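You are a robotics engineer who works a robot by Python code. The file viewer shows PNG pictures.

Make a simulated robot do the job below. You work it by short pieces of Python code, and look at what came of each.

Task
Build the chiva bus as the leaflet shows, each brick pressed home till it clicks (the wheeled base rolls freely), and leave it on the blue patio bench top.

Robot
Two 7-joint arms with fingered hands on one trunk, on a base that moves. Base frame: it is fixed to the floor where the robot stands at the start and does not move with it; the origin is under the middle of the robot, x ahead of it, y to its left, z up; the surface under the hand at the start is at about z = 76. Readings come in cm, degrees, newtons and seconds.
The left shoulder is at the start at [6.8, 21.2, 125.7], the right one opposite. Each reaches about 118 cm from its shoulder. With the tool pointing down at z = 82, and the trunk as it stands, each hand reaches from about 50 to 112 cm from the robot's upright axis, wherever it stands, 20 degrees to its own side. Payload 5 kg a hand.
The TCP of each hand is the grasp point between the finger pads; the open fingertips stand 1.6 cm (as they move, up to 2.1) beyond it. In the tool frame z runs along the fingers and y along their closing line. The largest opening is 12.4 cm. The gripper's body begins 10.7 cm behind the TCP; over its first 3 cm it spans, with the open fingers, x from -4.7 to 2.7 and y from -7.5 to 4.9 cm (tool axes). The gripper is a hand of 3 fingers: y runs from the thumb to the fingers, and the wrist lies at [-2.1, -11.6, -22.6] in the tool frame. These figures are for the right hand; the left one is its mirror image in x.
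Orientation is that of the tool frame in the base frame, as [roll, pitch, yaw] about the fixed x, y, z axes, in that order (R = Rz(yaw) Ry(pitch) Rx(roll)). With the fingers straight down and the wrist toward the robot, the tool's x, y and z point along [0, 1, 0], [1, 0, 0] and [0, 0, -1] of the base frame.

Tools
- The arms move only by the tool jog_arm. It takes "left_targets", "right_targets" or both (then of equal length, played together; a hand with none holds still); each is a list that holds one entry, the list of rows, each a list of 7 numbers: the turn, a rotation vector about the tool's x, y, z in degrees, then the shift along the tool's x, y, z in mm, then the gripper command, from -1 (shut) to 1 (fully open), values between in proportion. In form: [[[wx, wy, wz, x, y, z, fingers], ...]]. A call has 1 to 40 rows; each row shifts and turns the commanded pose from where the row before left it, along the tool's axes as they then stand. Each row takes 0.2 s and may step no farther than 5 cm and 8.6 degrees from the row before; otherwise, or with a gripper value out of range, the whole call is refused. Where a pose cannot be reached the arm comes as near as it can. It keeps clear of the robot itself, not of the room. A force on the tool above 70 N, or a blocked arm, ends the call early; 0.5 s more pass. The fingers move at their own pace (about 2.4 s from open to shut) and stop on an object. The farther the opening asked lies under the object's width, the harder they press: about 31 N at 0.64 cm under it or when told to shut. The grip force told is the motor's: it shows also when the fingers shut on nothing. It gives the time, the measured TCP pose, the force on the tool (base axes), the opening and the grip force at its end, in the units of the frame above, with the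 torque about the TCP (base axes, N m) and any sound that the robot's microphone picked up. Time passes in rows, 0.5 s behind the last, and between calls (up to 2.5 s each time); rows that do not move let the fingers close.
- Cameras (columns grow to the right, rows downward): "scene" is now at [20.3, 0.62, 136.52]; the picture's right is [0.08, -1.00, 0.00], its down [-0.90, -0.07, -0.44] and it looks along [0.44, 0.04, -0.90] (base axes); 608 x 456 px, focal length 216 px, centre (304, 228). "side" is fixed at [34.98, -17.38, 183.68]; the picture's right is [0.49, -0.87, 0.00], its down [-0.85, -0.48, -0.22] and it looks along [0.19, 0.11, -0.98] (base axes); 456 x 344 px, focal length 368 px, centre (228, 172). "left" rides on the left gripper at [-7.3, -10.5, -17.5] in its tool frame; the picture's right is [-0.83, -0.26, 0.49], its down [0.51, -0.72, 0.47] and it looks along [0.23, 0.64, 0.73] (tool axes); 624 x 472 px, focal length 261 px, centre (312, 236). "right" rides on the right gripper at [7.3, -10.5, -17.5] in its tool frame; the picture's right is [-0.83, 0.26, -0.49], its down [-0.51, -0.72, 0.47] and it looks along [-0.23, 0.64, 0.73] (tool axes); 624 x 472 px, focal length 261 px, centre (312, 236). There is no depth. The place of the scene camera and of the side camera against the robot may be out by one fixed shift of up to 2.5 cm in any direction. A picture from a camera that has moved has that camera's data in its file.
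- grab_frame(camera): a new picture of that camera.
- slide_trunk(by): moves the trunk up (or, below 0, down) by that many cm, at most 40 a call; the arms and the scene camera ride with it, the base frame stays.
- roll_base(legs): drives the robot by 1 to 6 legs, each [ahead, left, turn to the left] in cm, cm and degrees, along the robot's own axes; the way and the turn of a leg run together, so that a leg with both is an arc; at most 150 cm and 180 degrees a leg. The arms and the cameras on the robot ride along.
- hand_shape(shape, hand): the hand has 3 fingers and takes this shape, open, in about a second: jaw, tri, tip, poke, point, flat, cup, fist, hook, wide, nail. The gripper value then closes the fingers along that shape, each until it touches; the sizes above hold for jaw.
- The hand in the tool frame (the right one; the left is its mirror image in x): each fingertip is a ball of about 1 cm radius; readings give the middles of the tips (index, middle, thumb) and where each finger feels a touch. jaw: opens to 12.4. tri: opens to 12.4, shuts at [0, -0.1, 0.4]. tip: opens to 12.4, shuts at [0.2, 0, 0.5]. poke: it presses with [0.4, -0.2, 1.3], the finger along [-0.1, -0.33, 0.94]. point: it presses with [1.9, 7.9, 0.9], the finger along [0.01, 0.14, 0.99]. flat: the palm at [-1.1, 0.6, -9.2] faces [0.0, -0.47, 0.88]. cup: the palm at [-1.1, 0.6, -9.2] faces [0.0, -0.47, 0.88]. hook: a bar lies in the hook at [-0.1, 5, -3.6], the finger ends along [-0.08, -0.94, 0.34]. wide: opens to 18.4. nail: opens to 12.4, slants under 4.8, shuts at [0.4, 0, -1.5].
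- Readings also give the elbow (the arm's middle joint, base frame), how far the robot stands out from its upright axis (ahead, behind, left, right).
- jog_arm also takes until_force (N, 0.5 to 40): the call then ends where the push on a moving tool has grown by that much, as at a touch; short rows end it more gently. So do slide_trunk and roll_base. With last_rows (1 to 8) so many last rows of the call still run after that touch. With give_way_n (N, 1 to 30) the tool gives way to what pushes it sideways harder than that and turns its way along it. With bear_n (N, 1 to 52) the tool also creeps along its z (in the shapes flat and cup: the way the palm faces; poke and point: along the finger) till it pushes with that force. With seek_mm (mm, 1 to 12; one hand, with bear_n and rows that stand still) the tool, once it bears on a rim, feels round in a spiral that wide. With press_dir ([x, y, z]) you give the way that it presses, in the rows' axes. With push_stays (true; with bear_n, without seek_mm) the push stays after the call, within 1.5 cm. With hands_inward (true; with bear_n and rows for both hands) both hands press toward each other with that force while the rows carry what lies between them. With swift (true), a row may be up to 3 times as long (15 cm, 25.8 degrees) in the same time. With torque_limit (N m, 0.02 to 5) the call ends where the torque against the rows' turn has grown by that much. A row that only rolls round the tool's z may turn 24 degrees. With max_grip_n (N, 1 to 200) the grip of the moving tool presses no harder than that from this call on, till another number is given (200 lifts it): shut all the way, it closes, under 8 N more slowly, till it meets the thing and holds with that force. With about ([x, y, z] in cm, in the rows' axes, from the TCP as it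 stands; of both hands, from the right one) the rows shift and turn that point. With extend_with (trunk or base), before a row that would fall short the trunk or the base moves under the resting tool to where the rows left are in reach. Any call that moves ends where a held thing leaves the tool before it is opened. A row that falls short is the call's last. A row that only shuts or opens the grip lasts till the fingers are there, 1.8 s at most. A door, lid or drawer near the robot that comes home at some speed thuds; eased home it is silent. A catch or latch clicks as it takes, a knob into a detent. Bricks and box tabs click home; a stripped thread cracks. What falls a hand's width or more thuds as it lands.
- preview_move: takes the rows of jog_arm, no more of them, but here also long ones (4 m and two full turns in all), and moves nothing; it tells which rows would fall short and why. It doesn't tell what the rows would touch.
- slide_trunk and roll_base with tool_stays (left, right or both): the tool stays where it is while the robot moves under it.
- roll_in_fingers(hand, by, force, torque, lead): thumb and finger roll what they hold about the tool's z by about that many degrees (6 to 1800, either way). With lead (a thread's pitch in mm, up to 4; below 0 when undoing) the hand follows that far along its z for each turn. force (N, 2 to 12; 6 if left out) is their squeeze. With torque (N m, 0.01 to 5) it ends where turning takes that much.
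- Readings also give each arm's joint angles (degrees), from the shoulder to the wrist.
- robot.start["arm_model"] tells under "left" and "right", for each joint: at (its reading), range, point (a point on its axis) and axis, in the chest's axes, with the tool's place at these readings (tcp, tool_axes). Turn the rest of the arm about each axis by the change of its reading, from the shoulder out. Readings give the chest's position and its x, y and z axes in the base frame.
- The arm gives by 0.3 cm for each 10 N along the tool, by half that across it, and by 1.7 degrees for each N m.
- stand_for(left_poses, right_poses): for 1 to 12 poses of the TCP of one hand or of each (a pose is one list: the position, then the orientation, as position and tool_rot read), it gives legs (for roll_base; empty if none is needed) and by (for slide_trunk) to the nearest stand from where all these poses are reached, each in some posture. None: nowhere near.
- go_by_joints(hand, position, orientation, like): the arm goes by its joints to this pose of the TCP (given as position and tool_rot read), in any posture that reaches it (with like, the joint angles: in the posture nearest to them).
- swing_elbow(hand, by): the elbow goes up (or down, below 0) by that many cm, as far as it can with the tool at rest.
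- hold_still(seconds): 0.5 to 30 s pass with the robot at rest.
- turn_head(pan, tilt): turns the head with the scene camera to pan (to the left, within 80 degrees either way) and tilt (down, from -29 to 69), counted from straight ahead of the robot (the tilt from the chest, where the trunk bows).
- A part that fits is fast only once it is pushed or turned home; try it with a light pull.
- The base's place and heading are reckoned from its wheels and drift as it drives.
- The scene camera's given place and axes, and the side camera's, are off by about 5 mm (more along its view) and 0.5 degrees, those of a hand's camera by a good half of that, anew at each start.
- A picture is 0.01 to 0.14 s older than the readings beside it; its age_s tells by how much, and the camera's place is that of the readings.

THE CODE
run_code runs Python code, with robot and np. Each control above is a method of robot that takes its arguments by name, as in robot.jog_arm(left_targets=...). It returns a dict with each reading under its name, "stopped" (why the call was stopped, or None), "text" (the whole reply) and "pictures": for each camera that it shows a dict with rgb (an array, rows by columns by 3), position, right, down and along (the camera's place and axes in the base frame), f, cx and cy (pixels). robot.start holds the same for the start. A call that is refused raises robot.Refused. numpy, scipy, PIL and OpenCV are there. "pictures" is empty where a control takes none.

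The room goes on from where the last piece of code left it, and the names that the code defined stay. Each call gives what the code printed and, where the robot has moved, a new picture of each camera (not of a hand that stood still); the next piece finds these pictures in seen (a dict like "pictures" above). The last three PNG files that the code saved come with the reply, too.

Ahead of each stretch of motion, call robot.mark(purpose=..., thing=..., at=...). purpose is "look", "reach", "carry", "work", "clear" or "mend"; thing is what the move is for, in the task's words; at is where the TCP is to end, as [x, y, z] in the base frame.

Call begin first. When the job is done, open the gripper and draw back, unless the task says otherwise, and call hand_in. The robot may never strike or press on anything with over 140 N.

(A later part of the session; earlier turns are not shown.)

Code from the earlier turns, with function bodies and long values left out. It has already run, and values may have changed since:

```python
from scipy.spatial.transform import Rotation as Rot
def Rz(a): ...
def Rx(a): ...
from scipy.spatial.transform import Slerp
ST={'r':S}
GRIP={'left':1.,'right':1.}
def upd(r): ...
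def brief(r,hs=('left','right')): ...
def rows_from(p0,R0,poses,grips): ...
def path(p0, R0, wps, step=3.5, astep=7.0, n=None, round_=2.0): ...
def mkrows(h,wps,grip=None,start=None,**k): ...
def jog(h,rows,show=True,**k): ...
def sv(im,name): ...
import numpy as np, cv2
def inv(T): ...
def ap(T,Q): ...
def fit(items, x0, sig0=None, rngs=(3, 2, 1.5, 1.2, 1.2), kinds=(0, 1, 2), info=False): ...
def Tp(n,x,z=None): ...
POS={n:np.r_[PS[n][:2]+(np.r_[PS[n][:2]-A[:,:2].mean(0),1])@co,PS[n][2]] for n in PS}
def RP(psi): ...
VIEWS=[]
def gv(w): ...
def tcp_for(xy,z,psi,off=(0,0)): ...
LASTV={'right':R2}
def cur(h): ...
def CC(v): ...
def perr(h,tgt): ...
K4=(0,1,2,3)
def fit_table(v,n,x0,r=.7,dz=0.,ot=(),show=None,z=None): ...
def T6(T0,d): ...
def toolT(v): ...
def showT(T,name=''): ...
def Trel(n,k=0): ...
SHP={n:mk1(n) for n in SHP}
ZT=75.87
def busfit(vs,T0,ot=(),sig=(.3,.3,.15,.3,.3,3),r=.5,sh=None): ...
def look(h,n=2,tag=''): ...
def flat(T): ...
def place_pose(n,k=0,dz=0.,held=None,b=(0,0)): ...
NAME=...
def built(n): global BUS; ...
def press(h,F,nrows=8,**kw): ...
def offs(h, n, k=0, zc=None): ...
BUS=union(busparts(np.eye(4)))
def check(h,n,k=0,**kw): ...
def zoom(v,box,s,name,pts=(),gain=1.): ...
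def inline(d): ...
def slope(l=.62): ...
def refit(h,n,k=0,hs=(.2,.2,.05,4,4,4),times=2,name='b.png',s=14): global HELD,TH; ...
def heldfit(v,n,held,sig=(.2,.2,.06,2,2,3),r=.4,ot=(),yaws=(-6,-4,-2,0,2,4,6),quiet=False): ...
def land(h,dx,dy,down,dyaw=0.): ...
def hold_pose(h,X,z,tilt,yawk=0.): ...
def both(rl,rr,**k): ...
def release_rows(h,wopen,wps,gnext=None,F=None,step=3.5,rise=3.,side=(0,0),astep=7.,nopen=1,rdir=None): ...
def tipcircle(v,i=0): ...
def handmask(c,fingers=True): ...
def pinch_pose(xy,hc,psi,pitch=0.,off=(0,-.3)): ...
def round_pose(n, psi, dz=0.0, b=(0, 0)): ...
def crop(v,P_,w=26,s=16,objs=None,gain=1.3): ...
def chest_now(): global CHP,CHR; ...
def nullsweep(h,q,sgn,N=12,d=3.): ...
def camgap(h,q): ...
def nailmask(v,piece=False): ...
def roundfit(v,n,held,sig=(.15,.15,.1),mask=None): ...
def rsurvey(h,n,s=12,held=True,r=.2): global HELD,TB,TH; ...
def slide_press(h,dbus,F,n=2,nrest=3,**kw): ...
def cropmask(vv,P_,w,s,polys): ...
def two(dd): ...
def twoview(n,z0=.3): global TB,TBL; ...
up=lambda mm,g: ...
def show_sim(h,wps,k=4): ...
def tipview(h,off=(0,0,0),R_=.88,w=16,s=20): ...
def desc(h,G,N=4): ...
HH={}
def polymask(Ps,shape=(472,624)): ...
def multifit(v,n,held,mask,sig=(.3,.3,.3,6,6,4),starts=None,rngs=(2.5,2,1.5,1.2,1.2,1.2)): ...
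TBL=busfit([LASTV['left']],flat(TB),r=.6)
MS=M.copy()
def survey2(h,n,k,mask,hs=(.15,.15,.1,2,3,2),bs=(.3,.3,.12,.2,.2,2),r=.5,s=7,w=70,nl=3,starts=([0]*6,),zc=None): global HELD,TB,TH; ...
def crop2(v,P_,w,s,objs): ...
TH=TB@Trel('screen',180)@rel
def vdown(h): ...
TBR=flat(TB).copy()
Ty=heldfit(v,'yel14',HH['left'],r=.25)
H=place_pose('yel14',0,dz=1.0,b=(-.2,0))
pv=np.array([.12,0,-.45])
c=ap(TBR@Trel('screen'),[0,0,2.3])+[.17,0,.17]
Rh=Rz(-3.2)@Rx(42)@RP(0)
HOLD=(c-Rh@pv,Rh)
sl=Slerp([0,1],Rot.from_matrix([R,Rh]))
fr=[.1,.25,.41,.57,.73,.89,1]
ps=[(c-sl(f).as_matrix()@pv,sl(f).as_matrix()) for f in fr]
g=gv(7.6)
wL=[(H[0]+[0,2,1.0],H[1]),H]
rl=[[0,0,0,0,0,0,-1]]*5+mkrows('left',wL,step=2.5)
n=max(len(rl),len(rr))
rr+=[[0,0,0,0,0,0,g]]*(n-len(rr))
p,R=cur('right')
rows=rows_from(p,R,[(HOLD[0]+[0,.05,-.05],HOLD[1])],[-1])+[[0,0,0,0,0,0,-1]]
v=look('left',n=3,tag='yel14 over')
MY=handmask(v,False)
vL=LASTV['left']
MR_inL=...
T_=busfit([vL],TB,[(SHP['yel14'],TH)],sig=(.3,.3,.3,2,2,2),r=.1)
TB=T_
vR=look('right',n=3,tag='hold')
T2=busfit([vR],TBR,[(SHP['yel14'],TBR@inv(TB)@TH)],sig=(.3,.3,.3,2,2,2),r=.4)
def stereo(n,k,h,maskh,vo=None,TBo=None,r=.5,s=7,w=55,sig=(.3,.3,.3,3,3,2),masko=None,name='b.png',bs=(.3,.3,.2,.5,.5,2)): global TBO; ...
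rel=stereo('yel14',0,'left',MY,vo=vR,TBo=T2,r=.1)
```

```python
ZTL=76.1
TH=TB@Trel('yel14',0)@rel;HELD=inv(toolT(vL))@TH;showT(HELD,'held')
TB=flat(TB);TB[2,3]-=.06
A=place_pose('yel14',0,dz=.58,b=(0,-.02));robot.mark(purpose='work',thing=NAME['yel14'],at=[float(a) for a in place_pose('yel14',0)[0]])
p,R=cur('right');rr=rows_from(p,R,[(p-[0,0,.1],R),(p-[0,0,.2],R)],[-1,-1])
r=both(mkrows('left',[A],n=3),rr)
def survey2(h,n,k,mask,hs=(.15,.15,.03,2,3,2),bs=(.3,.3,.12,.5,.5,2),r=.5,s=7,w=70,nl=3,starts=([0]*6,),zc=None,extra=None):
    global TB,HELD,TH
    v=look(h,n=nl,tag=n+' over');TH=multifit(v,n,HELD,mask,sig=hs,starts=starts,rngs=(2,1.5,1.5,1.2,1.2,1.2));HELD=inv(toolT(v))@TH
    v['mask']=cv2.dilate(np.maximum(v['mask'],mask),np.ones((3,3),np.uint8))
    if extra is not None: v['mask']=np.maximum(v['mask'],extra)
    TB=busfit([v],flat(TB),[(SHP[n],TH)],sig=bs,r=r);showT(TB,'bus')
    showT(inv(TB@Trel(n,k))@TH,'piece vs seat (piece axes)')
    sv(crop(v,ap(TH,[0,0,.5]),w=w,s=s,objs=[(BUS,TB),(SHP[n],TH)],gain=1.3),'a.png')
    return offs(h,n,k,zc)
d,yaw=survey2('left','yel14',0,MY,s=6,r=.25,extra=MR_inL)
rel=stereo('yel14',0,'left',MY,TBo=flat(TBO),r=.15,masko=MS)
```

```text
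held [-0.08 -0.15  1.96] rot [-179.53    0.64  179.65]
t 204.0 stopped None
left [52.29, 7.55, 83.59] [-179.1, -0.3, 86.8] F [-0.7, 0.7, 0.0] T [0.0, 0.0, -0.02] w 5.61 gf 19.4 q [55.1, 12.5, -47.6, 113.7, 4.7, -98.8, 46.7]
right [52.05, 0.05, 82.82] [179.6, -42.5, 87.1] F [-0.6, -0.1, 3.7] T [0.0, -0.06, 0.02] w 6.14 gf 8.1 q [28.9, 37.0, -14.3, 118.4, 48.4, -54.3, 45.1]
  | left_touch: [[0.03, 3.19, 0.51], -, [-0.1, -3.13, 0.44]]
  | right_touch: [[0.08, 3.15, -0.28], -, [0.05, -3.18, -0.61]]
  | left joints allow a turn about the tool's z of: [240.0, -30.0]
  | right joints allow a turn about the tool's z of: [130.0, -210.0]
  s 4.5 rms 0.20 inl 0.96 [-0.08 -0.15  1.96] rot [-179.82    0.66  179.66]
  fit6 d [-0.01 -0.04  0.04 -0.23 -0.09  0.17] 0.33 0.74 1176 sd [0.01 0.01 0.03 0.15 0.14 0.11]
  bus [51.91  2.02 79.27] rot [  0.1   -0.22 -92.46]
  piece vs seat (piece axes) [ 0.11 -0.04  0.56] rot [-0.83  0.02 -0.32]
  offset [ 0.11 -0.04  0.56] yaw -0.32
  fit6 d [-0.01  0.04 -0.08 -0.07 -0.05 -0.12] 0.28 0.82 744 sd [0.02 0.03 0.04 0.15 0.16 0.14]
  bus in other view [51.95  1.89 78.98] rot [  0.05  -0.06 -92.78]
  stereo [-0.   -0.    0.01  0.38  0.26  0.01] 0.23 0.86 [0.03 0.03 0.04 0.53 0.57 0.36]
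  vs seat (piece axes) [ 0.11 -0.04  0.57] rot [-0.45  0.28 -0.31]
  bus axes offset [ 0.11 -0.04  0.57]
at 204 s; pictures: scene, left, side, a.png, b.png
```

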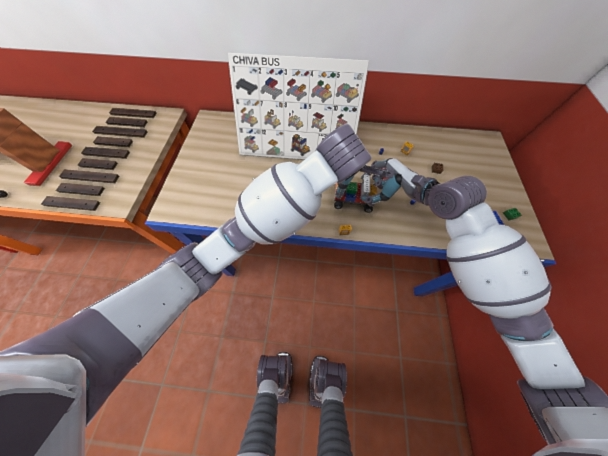

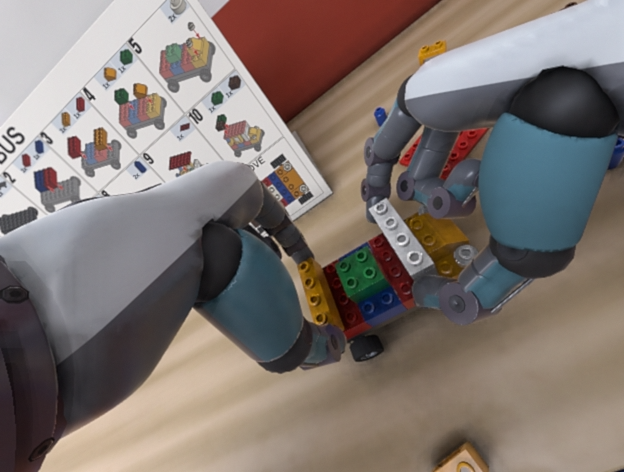

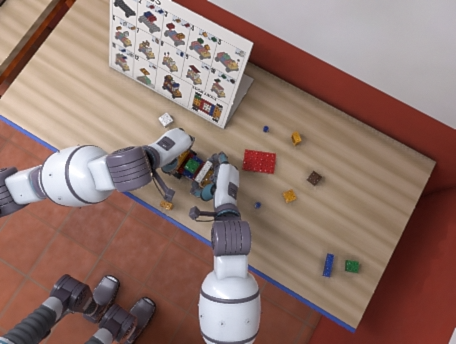

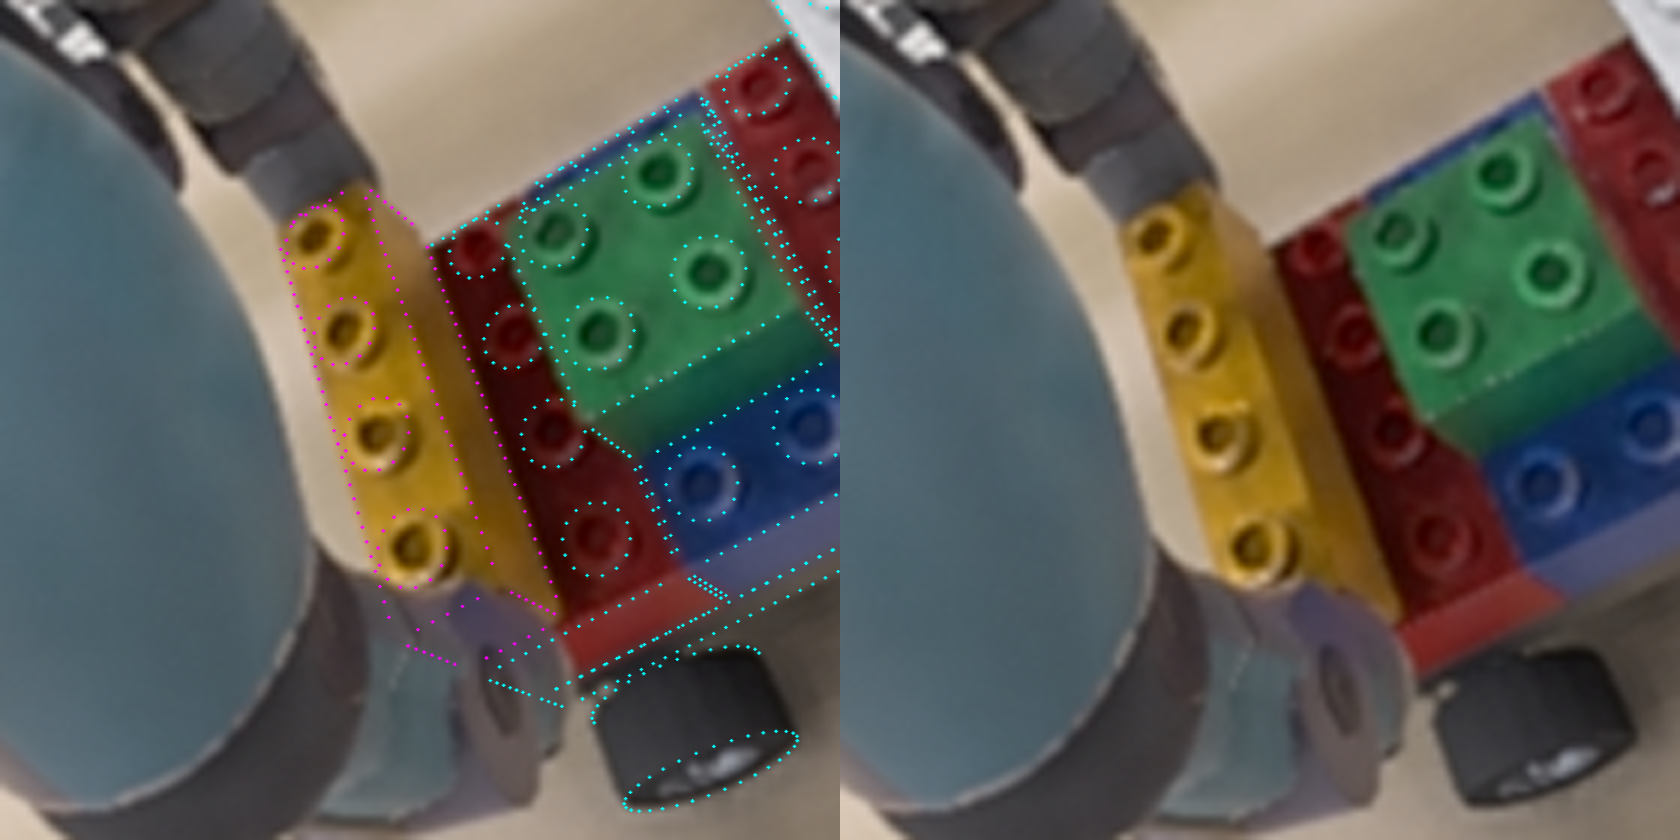

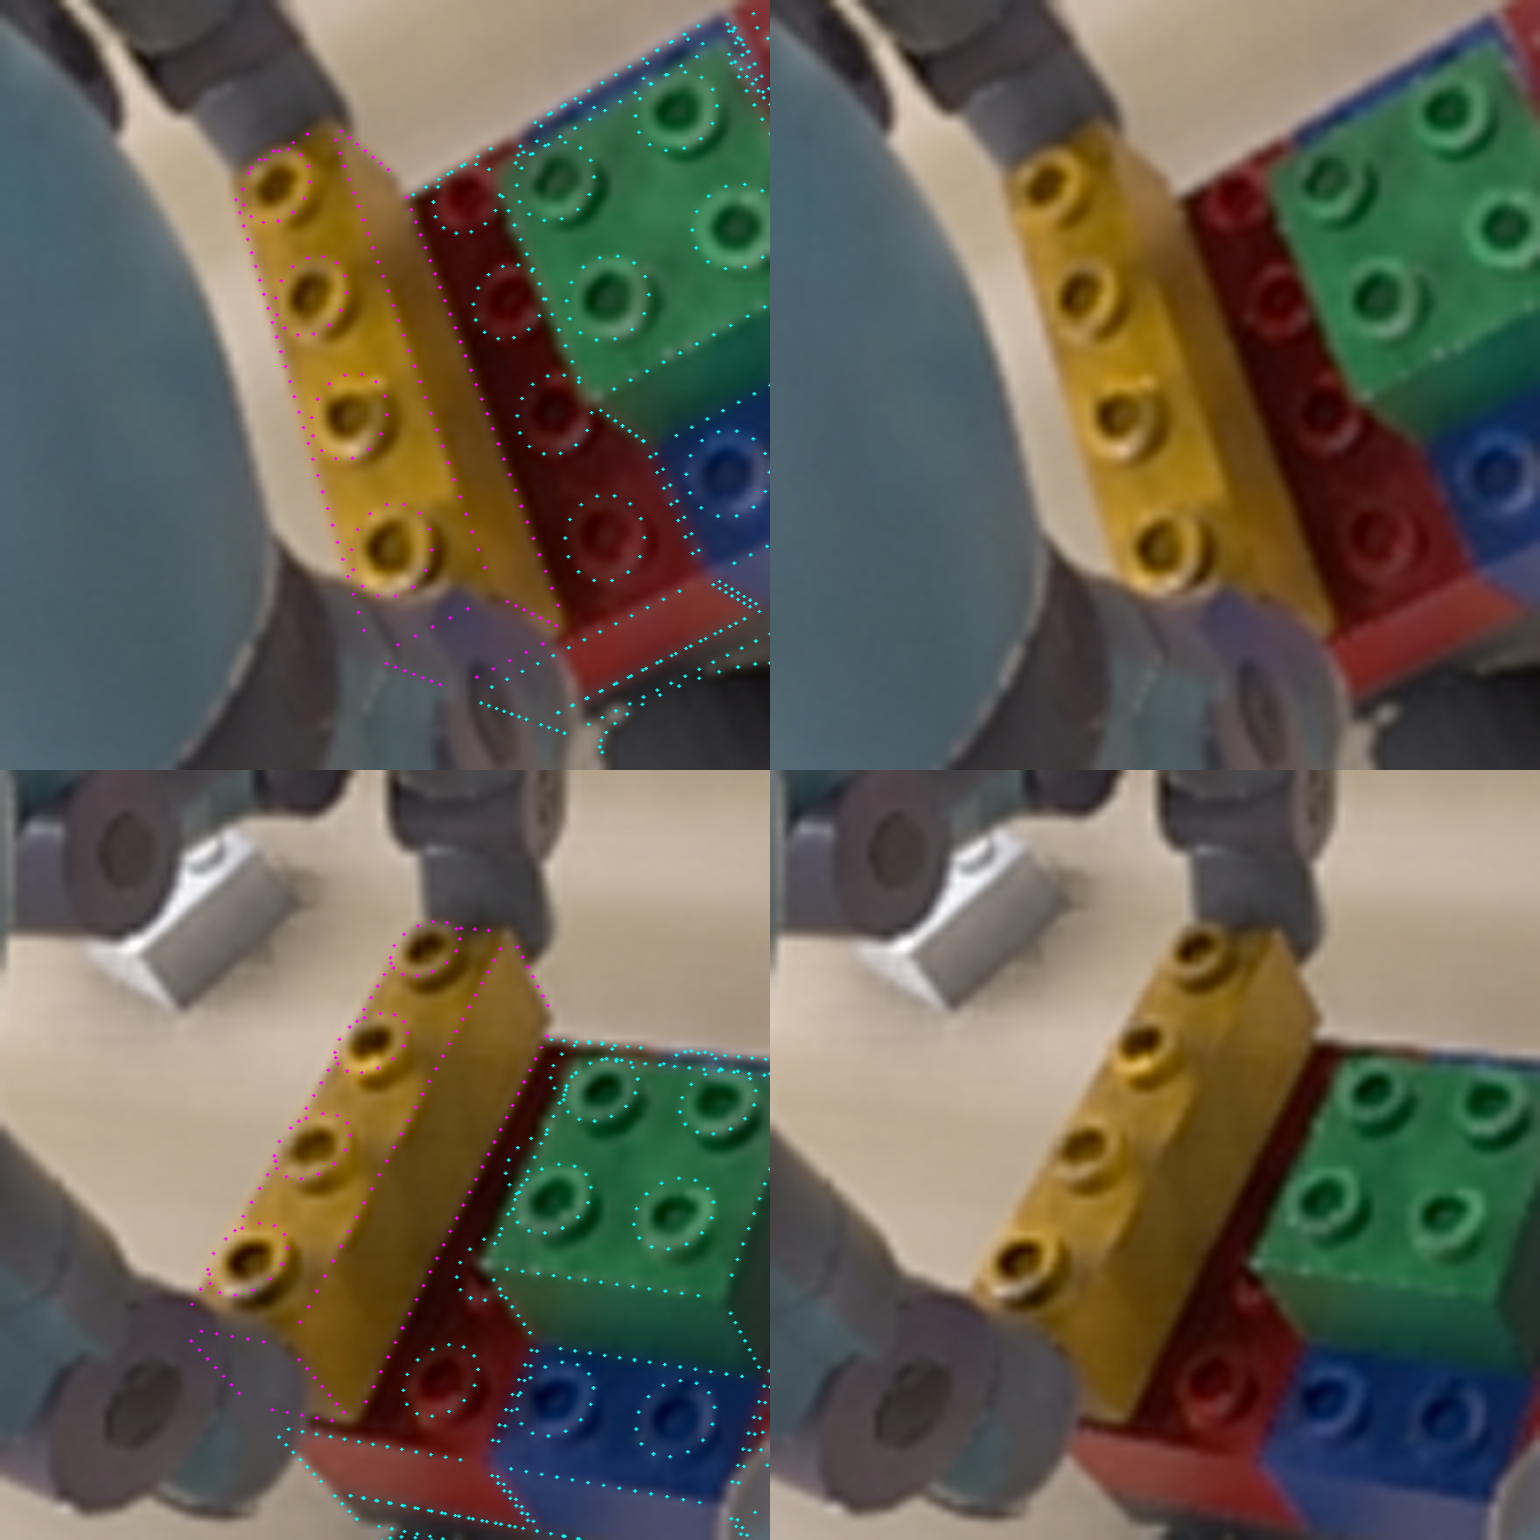

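```python
r=land('left',-.09,.02,.34,dyaw=.3)
d,yaw=survey2('left','yel14',0,MY,s=6,r=.15,extra=MR_inL,zc=None)
rel=stereo('yel14',0,'left',MY,TBo=flat(TBO),r=.15,masko=MS)
if abs(rel[0,3]-.02)<.075 and abs(rel[1,3])<.075:
    ok=press('left',13,nrows=4,press_dir=vdown('left'));print(ST['r']['right_force'])
    d,yaw=survey2('left','yel14',0,MY,s=6,r=.15,extra=MR_inL,hs=(.15,.15,.1,2,3,2))
```

```text
t 204.9 stopped None
left [52.45, 7.63, 83.41] [-179.3, -0.2, 86.7] F [-0.9, 0.1, 4.8] T [0.01, -0.04, 0.02] w 5.6 gf 20.3 q [54.8, 12.7, -47.5, 113.6, 4.6, -98.4, 46.7]
  | left_touch: [[0.03, 3.2, 0.48], -, [-0.03, -3.12, 0.25]]
  | right_touch: [[0.1, 3.19, -0.3], -, [0.12, -3.21, -0.6]]
  | left joints allow a turn about the tool's z of: [240.0, -60.0]
  s 4.4 rms 0.20 inl 0.92 [-0.09 -0.1   1.96] rot [-179.71    1.85  179.69]
  fit6 d [-0.   -0.02 -0.06 -0.22 -0.03 -0.4 ] 0.33 0.76 1168 sd [0.01 0.01 0.03 0.16 0.14 0.11]
  bus [52.    2.01 79.2 ] rot [  0.04  -0.22 -92.86]
  piece vs seat (piece axes) [0.03 0.   0.32] rot [-0.57 -1.22  0.01]
  offset [0.03 0.   0.32] yaw 0.01
  fit6 d [ 0.01  0.02 -0.02 -0.02  0.01 -0.14] 0.28 0.83 746 sd [0.02 0.03 0.04 0.15 0.16 0.14]
  bus in other view [51.97  1.92 78.96] rot [ -0.01  -0.02 -92.92]
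  stereo [ 0.01 -0.02  0.04  0.2   0.05 -0.13] 0.23 0.83 [0.03 0.03 0.04 0.52 0.58 0.36]
  vs seat (piece axes) [ 0.04 -0.02  0.36] rot [-0.37 -1.17 -0.12]
  bus axes offset [ 0.04 -0.02  0.36]
t 206.0 stopped None
left [52.44, 7.59, 83.13] [-179.2, -0.1, 86.8] F [-2.4, 0.8, 9.2] T [-0.04, 0.0, -0.01] w 5.62 gf 19.5 q [54.6, 12.7, -47.5, 113.4, 4.4, -97.9, 46.7]
  | left_touch: [[0.09, 3.15, 0.59], -, [-0.12, -3.12, 0.33]]
  | right_touch: [[0.14, 3.23, -0.31], -, [0.13, -3.21, -0.51]]
  | left joints allow a turn about the tool's z of: [240.0, -60.0]
no click
[0.2, 0.6, 2.5]
  s 4.1 rms 0.23 inl 0.92 [-0.09 -0.1   1.95] rot [-179.52    2.83  179.78]
  fit6 d [ 0.    0.01  0.03 -0.13  0.02  0.12] 0.34 0.74 1164 sd [0.01 0.01 0.03 0.17 0.14 0.12]
  bus [52.02  2.03 79.23] rot [ -0.02  -0.13 -92.74]
  piece vs seat (piece axes) [0.02 0.03 0.05] rot [-0.29 -2.36 -0.1 ]
  offset [0.02 0.03 0.05] yaw -0.10
at 206 s; pictures: scene, left, side, b.png, a.png
```

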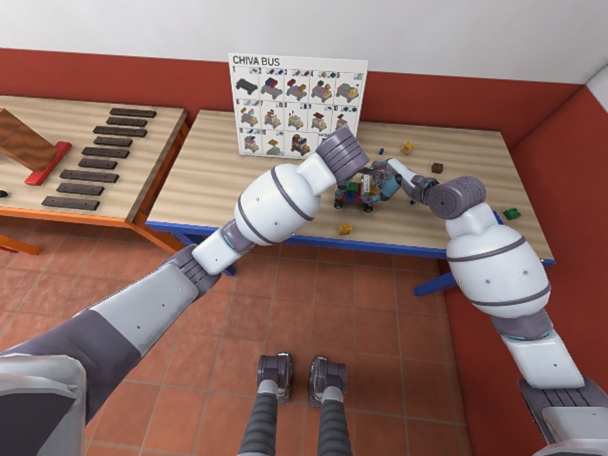

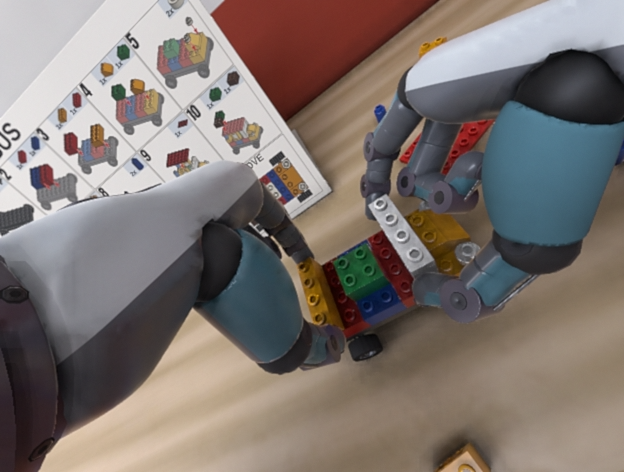

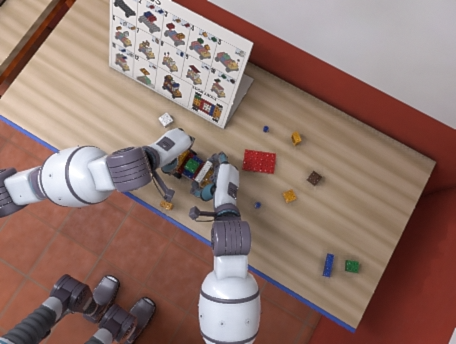

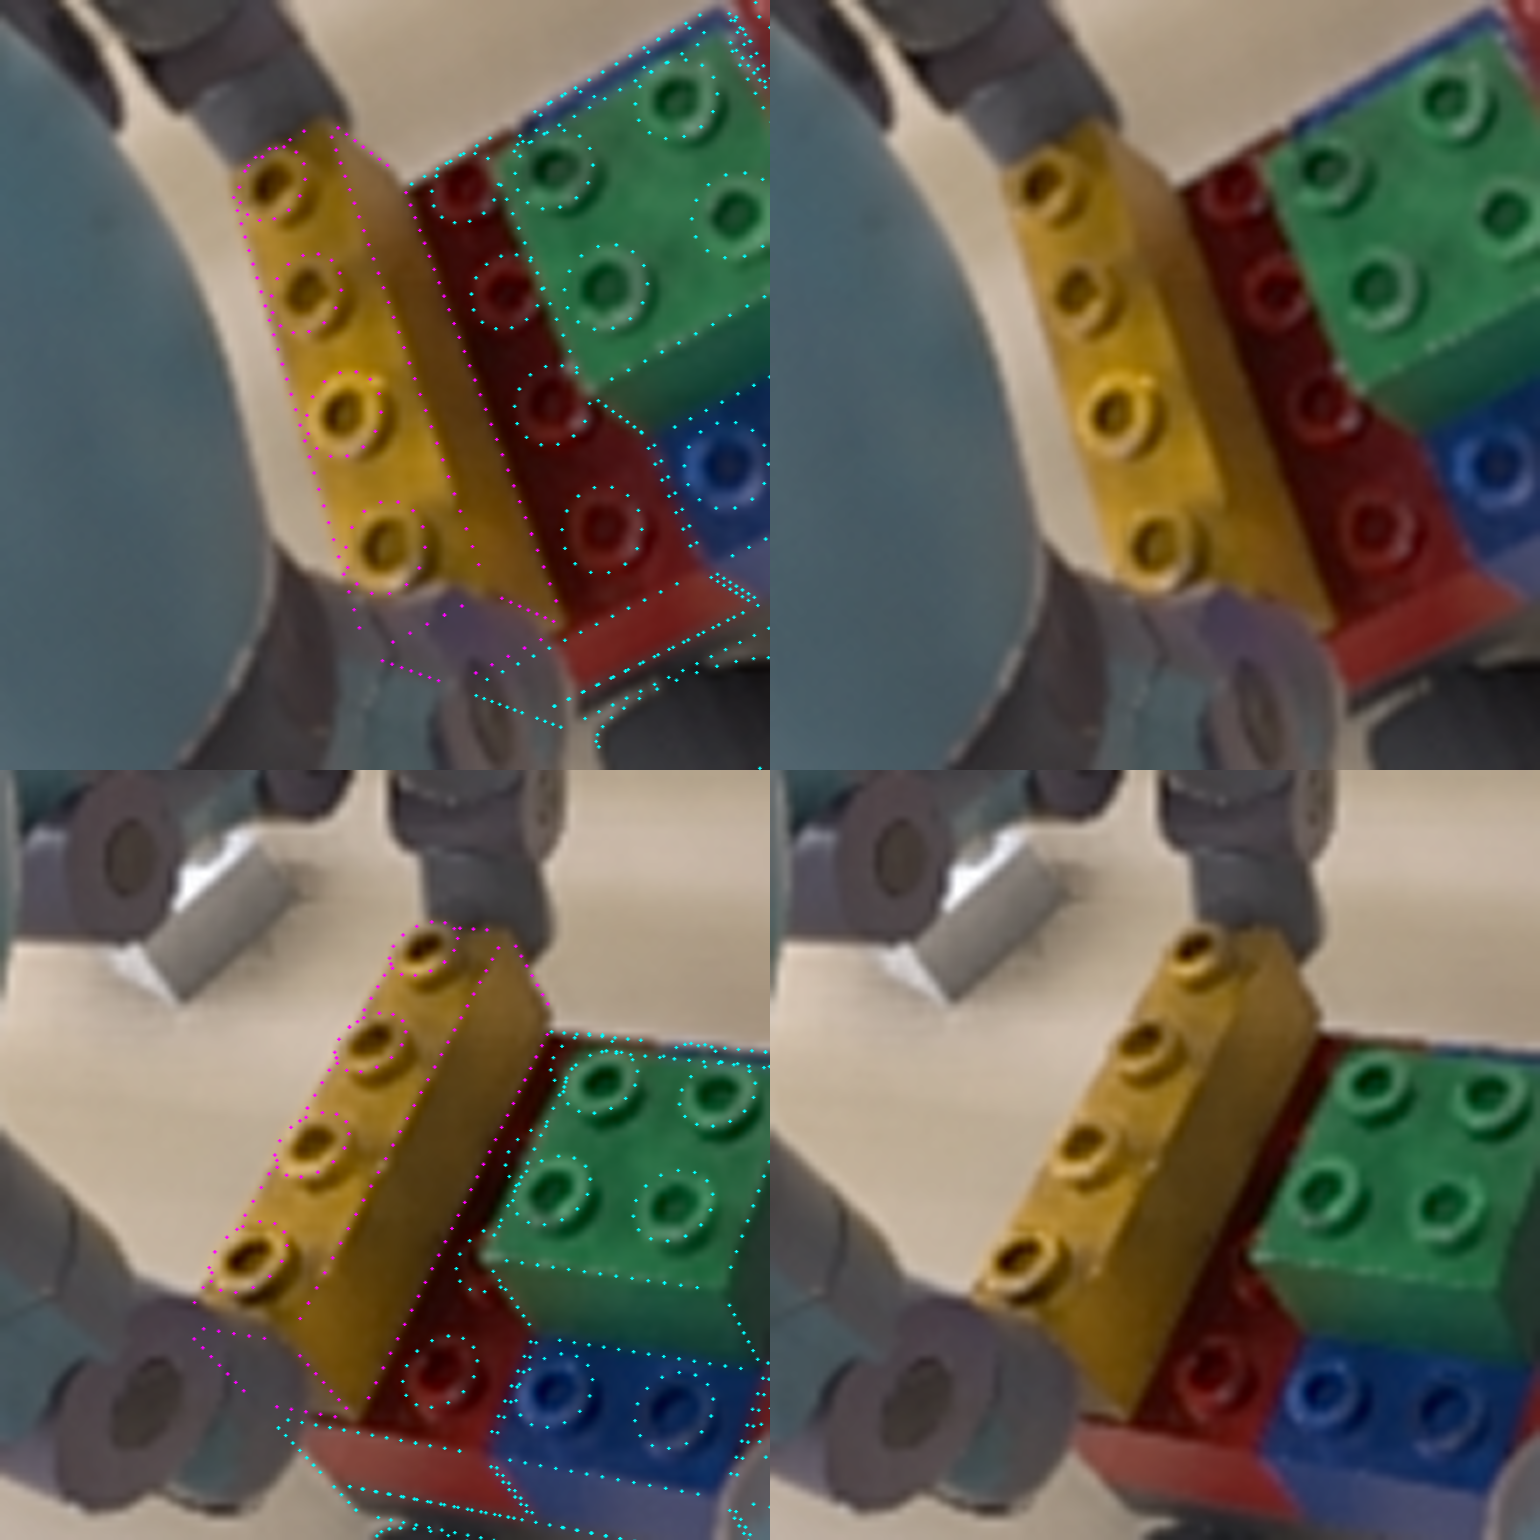

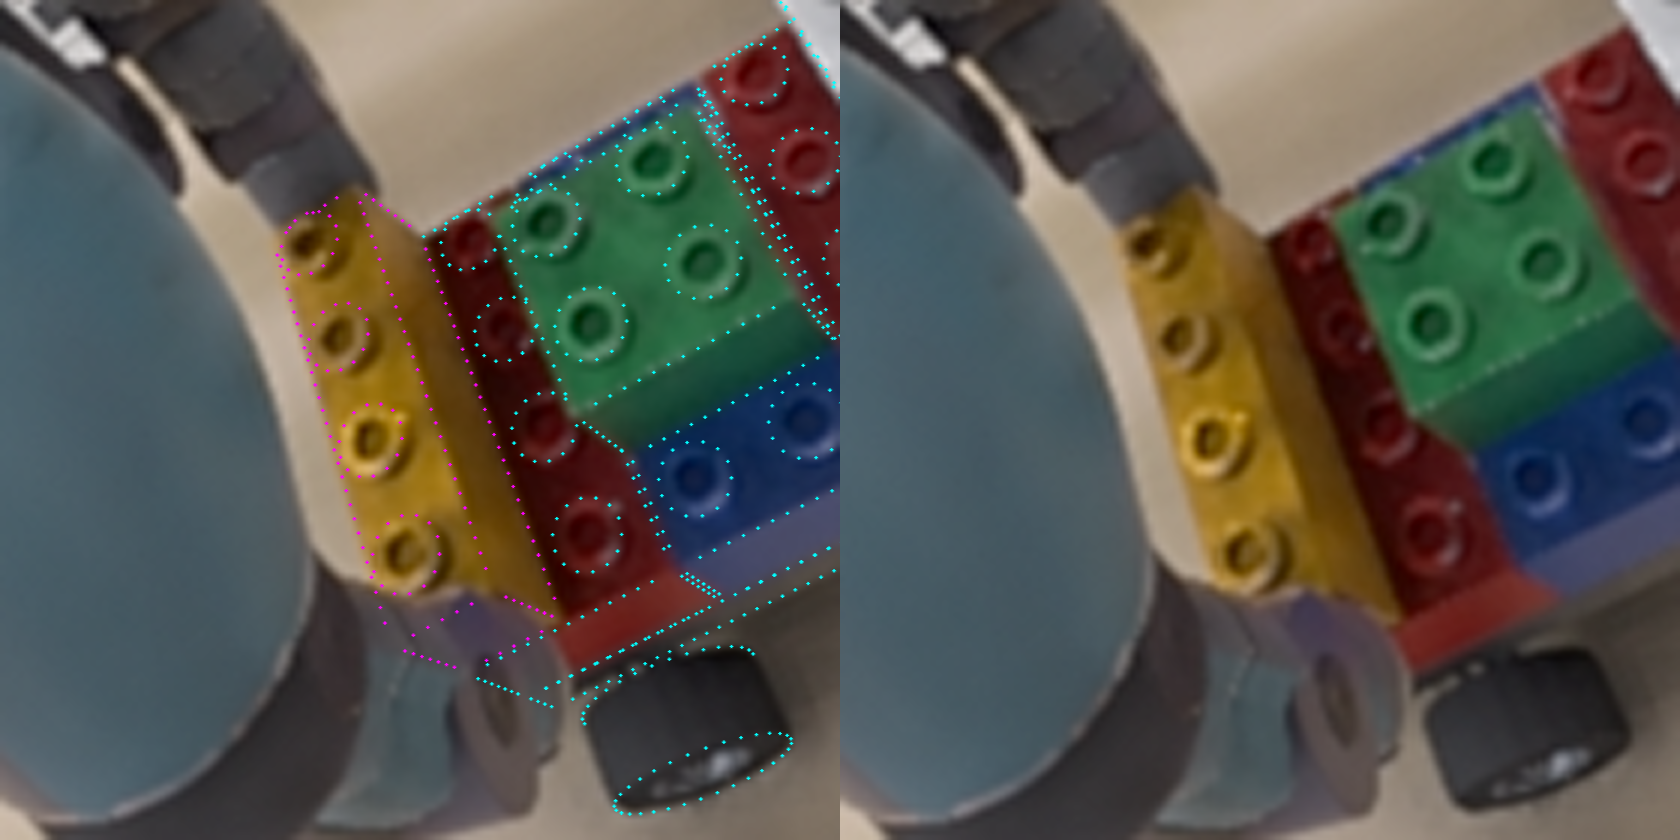

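```python
ok=press('left',14,nrows=4,press_dir=vdown('left'));print(ST['r']['right_force'])
if not ok:
    d,yaw=survey2('left','yel14',0,MY,s=6,r=.15,extra=MR_inL,hs=(.15,.15,.1,2,3,2))
    ok=press('left',23,nrows=5,press_dir=vdown('left'));print(ST['r']['right_force'])
d,yaw=survey2('left','yel14',0,MY,s=6,r=.15,extra=MR_inL,hs=(.15,.15,.1,2,3,2))
```

```text
t 207.0 stopped None
left [52.58, 7.71, 82.91] [-179.6, -0.2, 86.9] F [-3.1, -0.5, 13.0] T [-0.01, -0.03, 0.0] w 5.61 gf 20.0 q [54.5, 12.7, -47.6, 113.3, 4.2, -97.6, 46.8]
  | left_touch: [[0.04, 3.16, 0.53], -, [-0.06, -3.22, 0.3]]
  | right_touch: [[0.07, 3.2, -0.33], -, [0.07, -3.12, -0.6]]
  | left joints allow a turn about the tool's z of: [240.0, -70.0]
  | heard: click
CLICK
[1.2, 0.6, 2.6]
  s 4.1 rms 0.23 inl 0.91 [-0.03 -0.1   1.94] rot [-179.02    1.37  179.85]
  fit6 d [ 0.04 -0.05 -0.05 -0.16 -0.12 -0.08] 0.33 0.75 1171 sd [0.01 0.01 0.03 0.16 0.14 0.11]
  bus [52.06  2.07 79.19] rot [  0.13  -0.16 -92.82]
  piece vs seat (piece axes) [ 0.03  0.04 -0.05] rot [ 0.41 -0.92 -0.07]
  offset [ 0.03  0.04 -0.05] yaw -0.07
at 207 s; pictures: scene, side, a.png
```

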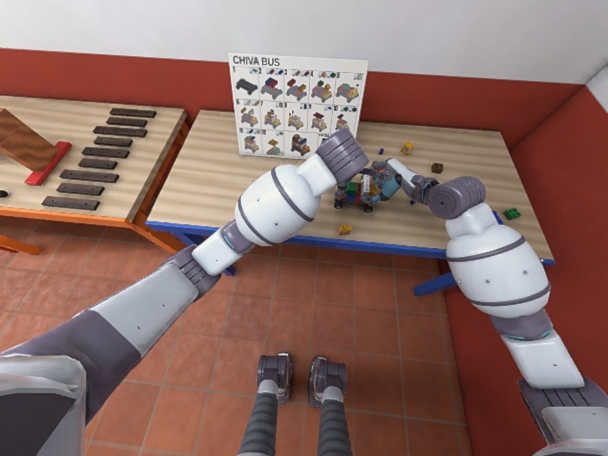

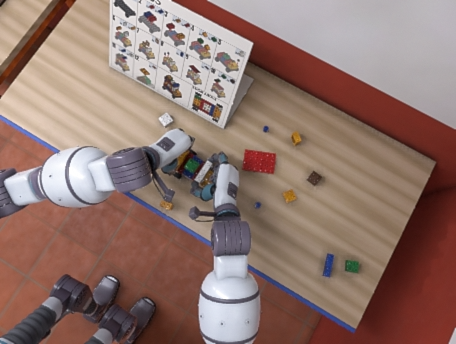

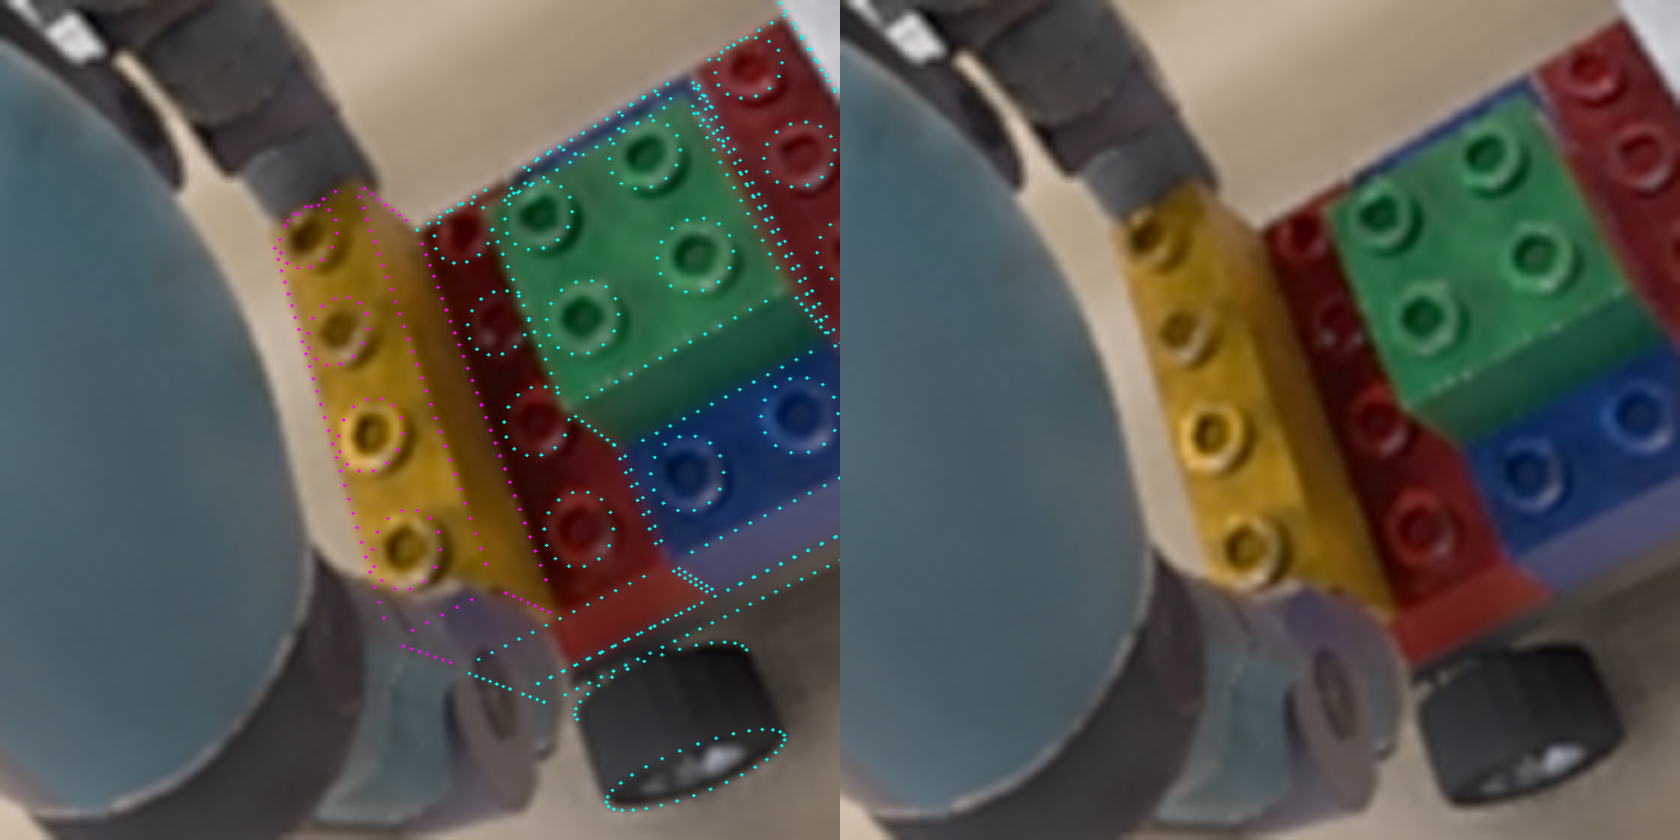

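```python
built('yel14');TBL=flat(TB).copy();TBR=flat(TBO).copy()
vv=[a for a in VIEWS if a['tag']=='wr2 over'][0];m_=vv['mask'];vv['mask']=None
x1=fit_table(vv,'win1',[39.,4.55,-80],r=.7);T=Tp('win1',x1);a=crop2(vv,ap(T,[0,0,2]),40,8,[(SHP['win1'],T)])
vv=vR;vv['mask']=None;x2=fit_table(vv,'win2',POS['win2'],r=.7);T=Tp('win2',x2);b=crop2(vv,ap(T,[0,0,2]),32,10,[(SHP['win2'],T)])
sv(np.vstack([a,b]),'a.png')
pl,Rl=cur('left');HL=tcp_for(x1[:2],ZT+7.2,x1[2]+90,(.7,1.2));wL=[(pl+[0,0,3.6],Rl),HL];GL=tcp_for(x1[:2],ZT+4,x1[2]+90)
show_sim('left',wL+[GL],4)
p,R=cur('right');HR=tcp_for(POS['win2'][:2],ZT+7.2,POS['win2'][2]+90,(-.7,1.2));wR=[(p+[0,-2.,4.],R),(HR[0]+[-3,1,2.5],HR[1]),HR]
show_sim('right',wR+[tcp_for(POS['win2'][:2],ZT+4,-42)],4);
```

```text
win1 [ 39.33   4.68 -79.07] 0.27 0.84 152
  win2 [  75.07  -18.01 -129.92] 0.27 0.82 146
[ 55.  12. -47. 114.   5. -99.  47.] 0.0 elb [20.6 43.3 86. ] wr [ 41.3  10.2 107. ] 9.6
[  51.   10.  -52.  121.   -4. -109.   54.] 0.0 elb [17.8 41.1 84. ] wr [ 33.7   6.9 107.4] 9.5
[  46.    9.  -58.  123.  -14. -112.   63.] 0.0 elb [13.1 40.2 81.7] wr [ 27.2   4.3 103.4] 9.1
[  45.   10.  -58.  122.  -13. -110.   63.] 0.0 elb [12.7 40.8 81.6] wr [ 27.6   4.6 102.4] 8.9
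[ 29.  38. -13. 119.  49. -55.  46.] 0.0 elb [  1.  -35.4  87.9] wr [ 39.6 -16.7  99.2] 8.5
[ 37.  39. -14. 119.  40. -68.  55.] 0.0 elb [  6.  -35.8  89.3] wr [ 42.9 -16.7 104.7] 7.8
[ 49.  36. -21. 111.  26. -83.  61.] 0.0 elb [ 13.7 -33.7  90.8] wr [ 49.7 -13.9 107.5] 7.5
[ 60.  32. -29.  98.  13. -94.  63.] 0.0 elb [ 21.4 -30.4  93.5] wr [ 58.3 -10.8 108.3] 7.8
[ 65.  29. -32.  84.   9. -89.  63.] 0.0 elb [ 24.5 -28.1  94.6] wr [ 64.8 -11.8 103.4] 7.4
[ 64.  29. -32.  83.   9. -88.  63.] 0.0 elb [ 24.3 -28.1  94.4] wr [ 64.9 -12.2 102.4] 7.3
at 207 s; pictures: a.png
```

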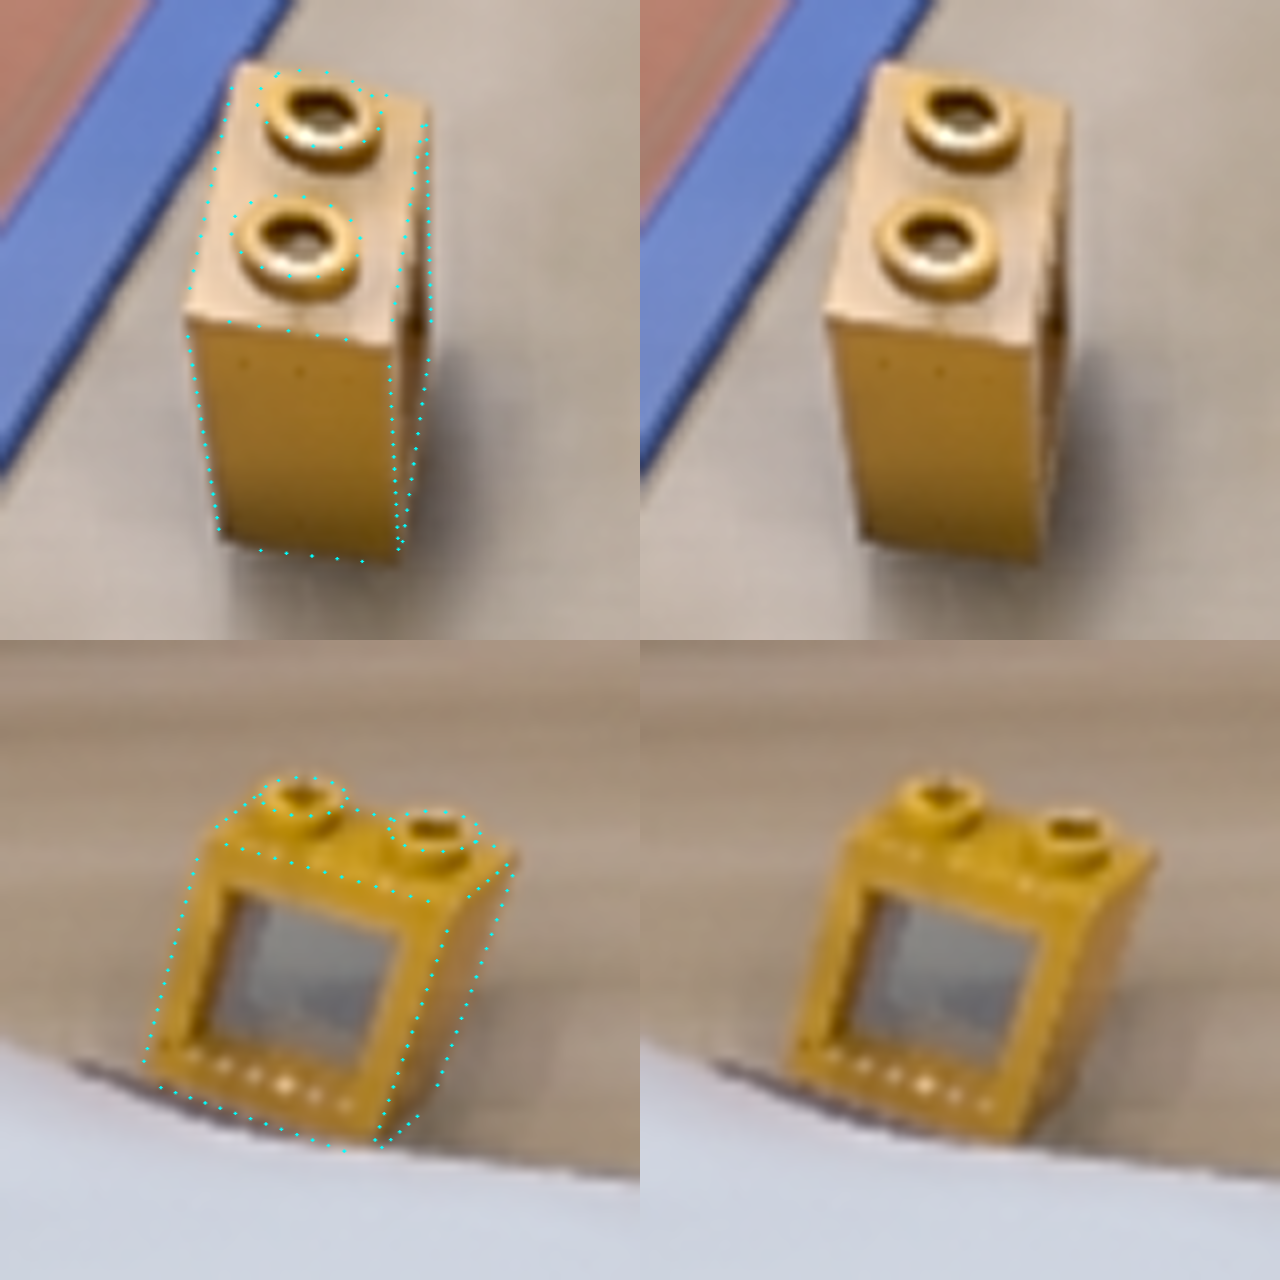

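```python
POS['win1']=x1;POS['win2']=x2
robot.mark(purpose='clear',thing=NAME['yel14'],at=[float(a) for a in cur('left')[0]+[0,0,.1]])
pl,Rl=cur('left');gl=gv(8.0)
r=jog('left',[[0,0,0,0,0,-5.5,-1],[0,0,0,0,0,0,gl]])
r=upd(robot.hand_shape(shape='tip',hand='right'));GRIP['right']=1.;brief(r,('right',))
pl,Rl=cur('left');HL=tcp_for(x1[:2],ZTL+6.5,x1[2]+90,(.8,1.2));g=gv(4.2)
psl=path(pl,Rl,[(pl+[-.5,0,3.6],Rl),(HL[0]+[2,0,2.5],HL[1]),HL],step=2.2)
rl=rows_from(pl,Rl,psl,[gl]*3+[g]*(len(psl)-3))
p,R=cur('right');HR=tcp_for(x2[:2],ZT+6.6,x2[2]+90,(-.8,1.2))
ps=path(p,R,[(p+[0,-2.5,4.],R),(HR[0]+[-3,1,2.5],HR[1]),HR],step=3.5)
rr=rows_from(p,R,ps,[1.]*2+[g]*(len(ps)-2));print(len(rl),len(rr))
robot.mark(purpose='reach',thing='yellow windows',at=[float(a) for a in HR[0]])
r=both(rl,rr);perr('right',HR);perr('left',HL);print(r['right_fingertips'],r['left_fingertips'])
def pick2(h,n,r=.7,w=45,s=7,z=None,mask=None):
    v=look(h,n=3,tag=n+' hover');zz=z or (ZT if h=='right' else ZTL)
    if mask is not None: v['mask']=mask
    x=fit_table(v,n,POS[n],r=r,z=zz);POS[n]=x;T=Tp(n,x,zz);showT(inv(toolT(v))@T,'in tool')
    return crop2(v,ap(T,[0,0,SHP[n].dim[2]/2]),w,s,[(SHP[n],T)])
sv(np.vstack([pick2('right','win2'),pick2('left','win1')]),'a.png')
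```

```text
t 208.7 stopped None
left [52.31, 7.68, 82.87] [-179.1, -0.4, 86.8] F [0.4, 0.5, 0.3] T [-0.02, 0.02, -0.04] w 7.99 gf 0.0 q [54.5, 12.7, -47.5, 113.3, 4.4, -97.9, 46.6]
  | right_touch: [[0.14, 3.26, -0.34], -, [0.1, -3.23, -0.65]]
  | left joints allow a turn about the tool's z of: [240.0, -60.0]
t 209.6 stopped None
right [51.99, 0.07, 82.7] [-180.0, -42.4, 86.8] F [0.7, 1.4, 0.1] T [-0.04, 0.03, -0.02] w 11.97 gf 0.1 q [29.0, 36.9, -14.3, 118.2, 48.4, -54.4, 45.1]
10 12
t 212.7 stopped None
left [38.46, 3.43, 82.46] [179.5, 0.0, 101.1] F [0.0, -0.4, 0.7] T [0.0, -0.02, -0.03] w 4.14 gf 0.0 q [44.0, 6.0, -56.4, 123.7, -17.0, -113.1, 59.1]
right [74.74, -16.63, 82.36] [179.9, 0.1, 50.2] F [-0.7, 0.6, 0.1] T [0.01, 0.0, 0.01] w 4.27 gf 0.1 q [65.6, 28.5, -32.5, 85.0, 9.4, -89.9, 61.4]
  | left joints allow a turn about the tool's z of: [290.0, -40.0]
  | right joints allow a turn about the tool's z of: [50.0, -160.0]
  pose [ 74.74 -16.63  82.36] err [ 0.08 -0.   -0.11] rot err [-0.14 -0.01  0.12]
  pose [38.46  3.43 82.46] err [ 0.16 -0.23 -0.14] rot err [ 0.1  -0.49  0.17]
[[0.04, 2.98, 0.54], [-1.28, -0.38, -5.72], [0.06, -3.28, 0.32]] [[-0.07, 3.06, 0.51], [1.34, -0.44, -5.69], [0.07, -3.21, 0.45]]
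  win2 [  75.29  -18.14 -130.83] 0.23 0.84 154
  in tool [-0.82  1.42  6.55] rot [ 179.95   -0.15 -178.87]
  win1 [ 38.97   4.93 -78.56] 0.19 0.82 88
  in tool [1.25 0.7  6.38] rot [179.59   0.1  179.69]
at 213 s; pictures: scene, right, left, side, a.png
```

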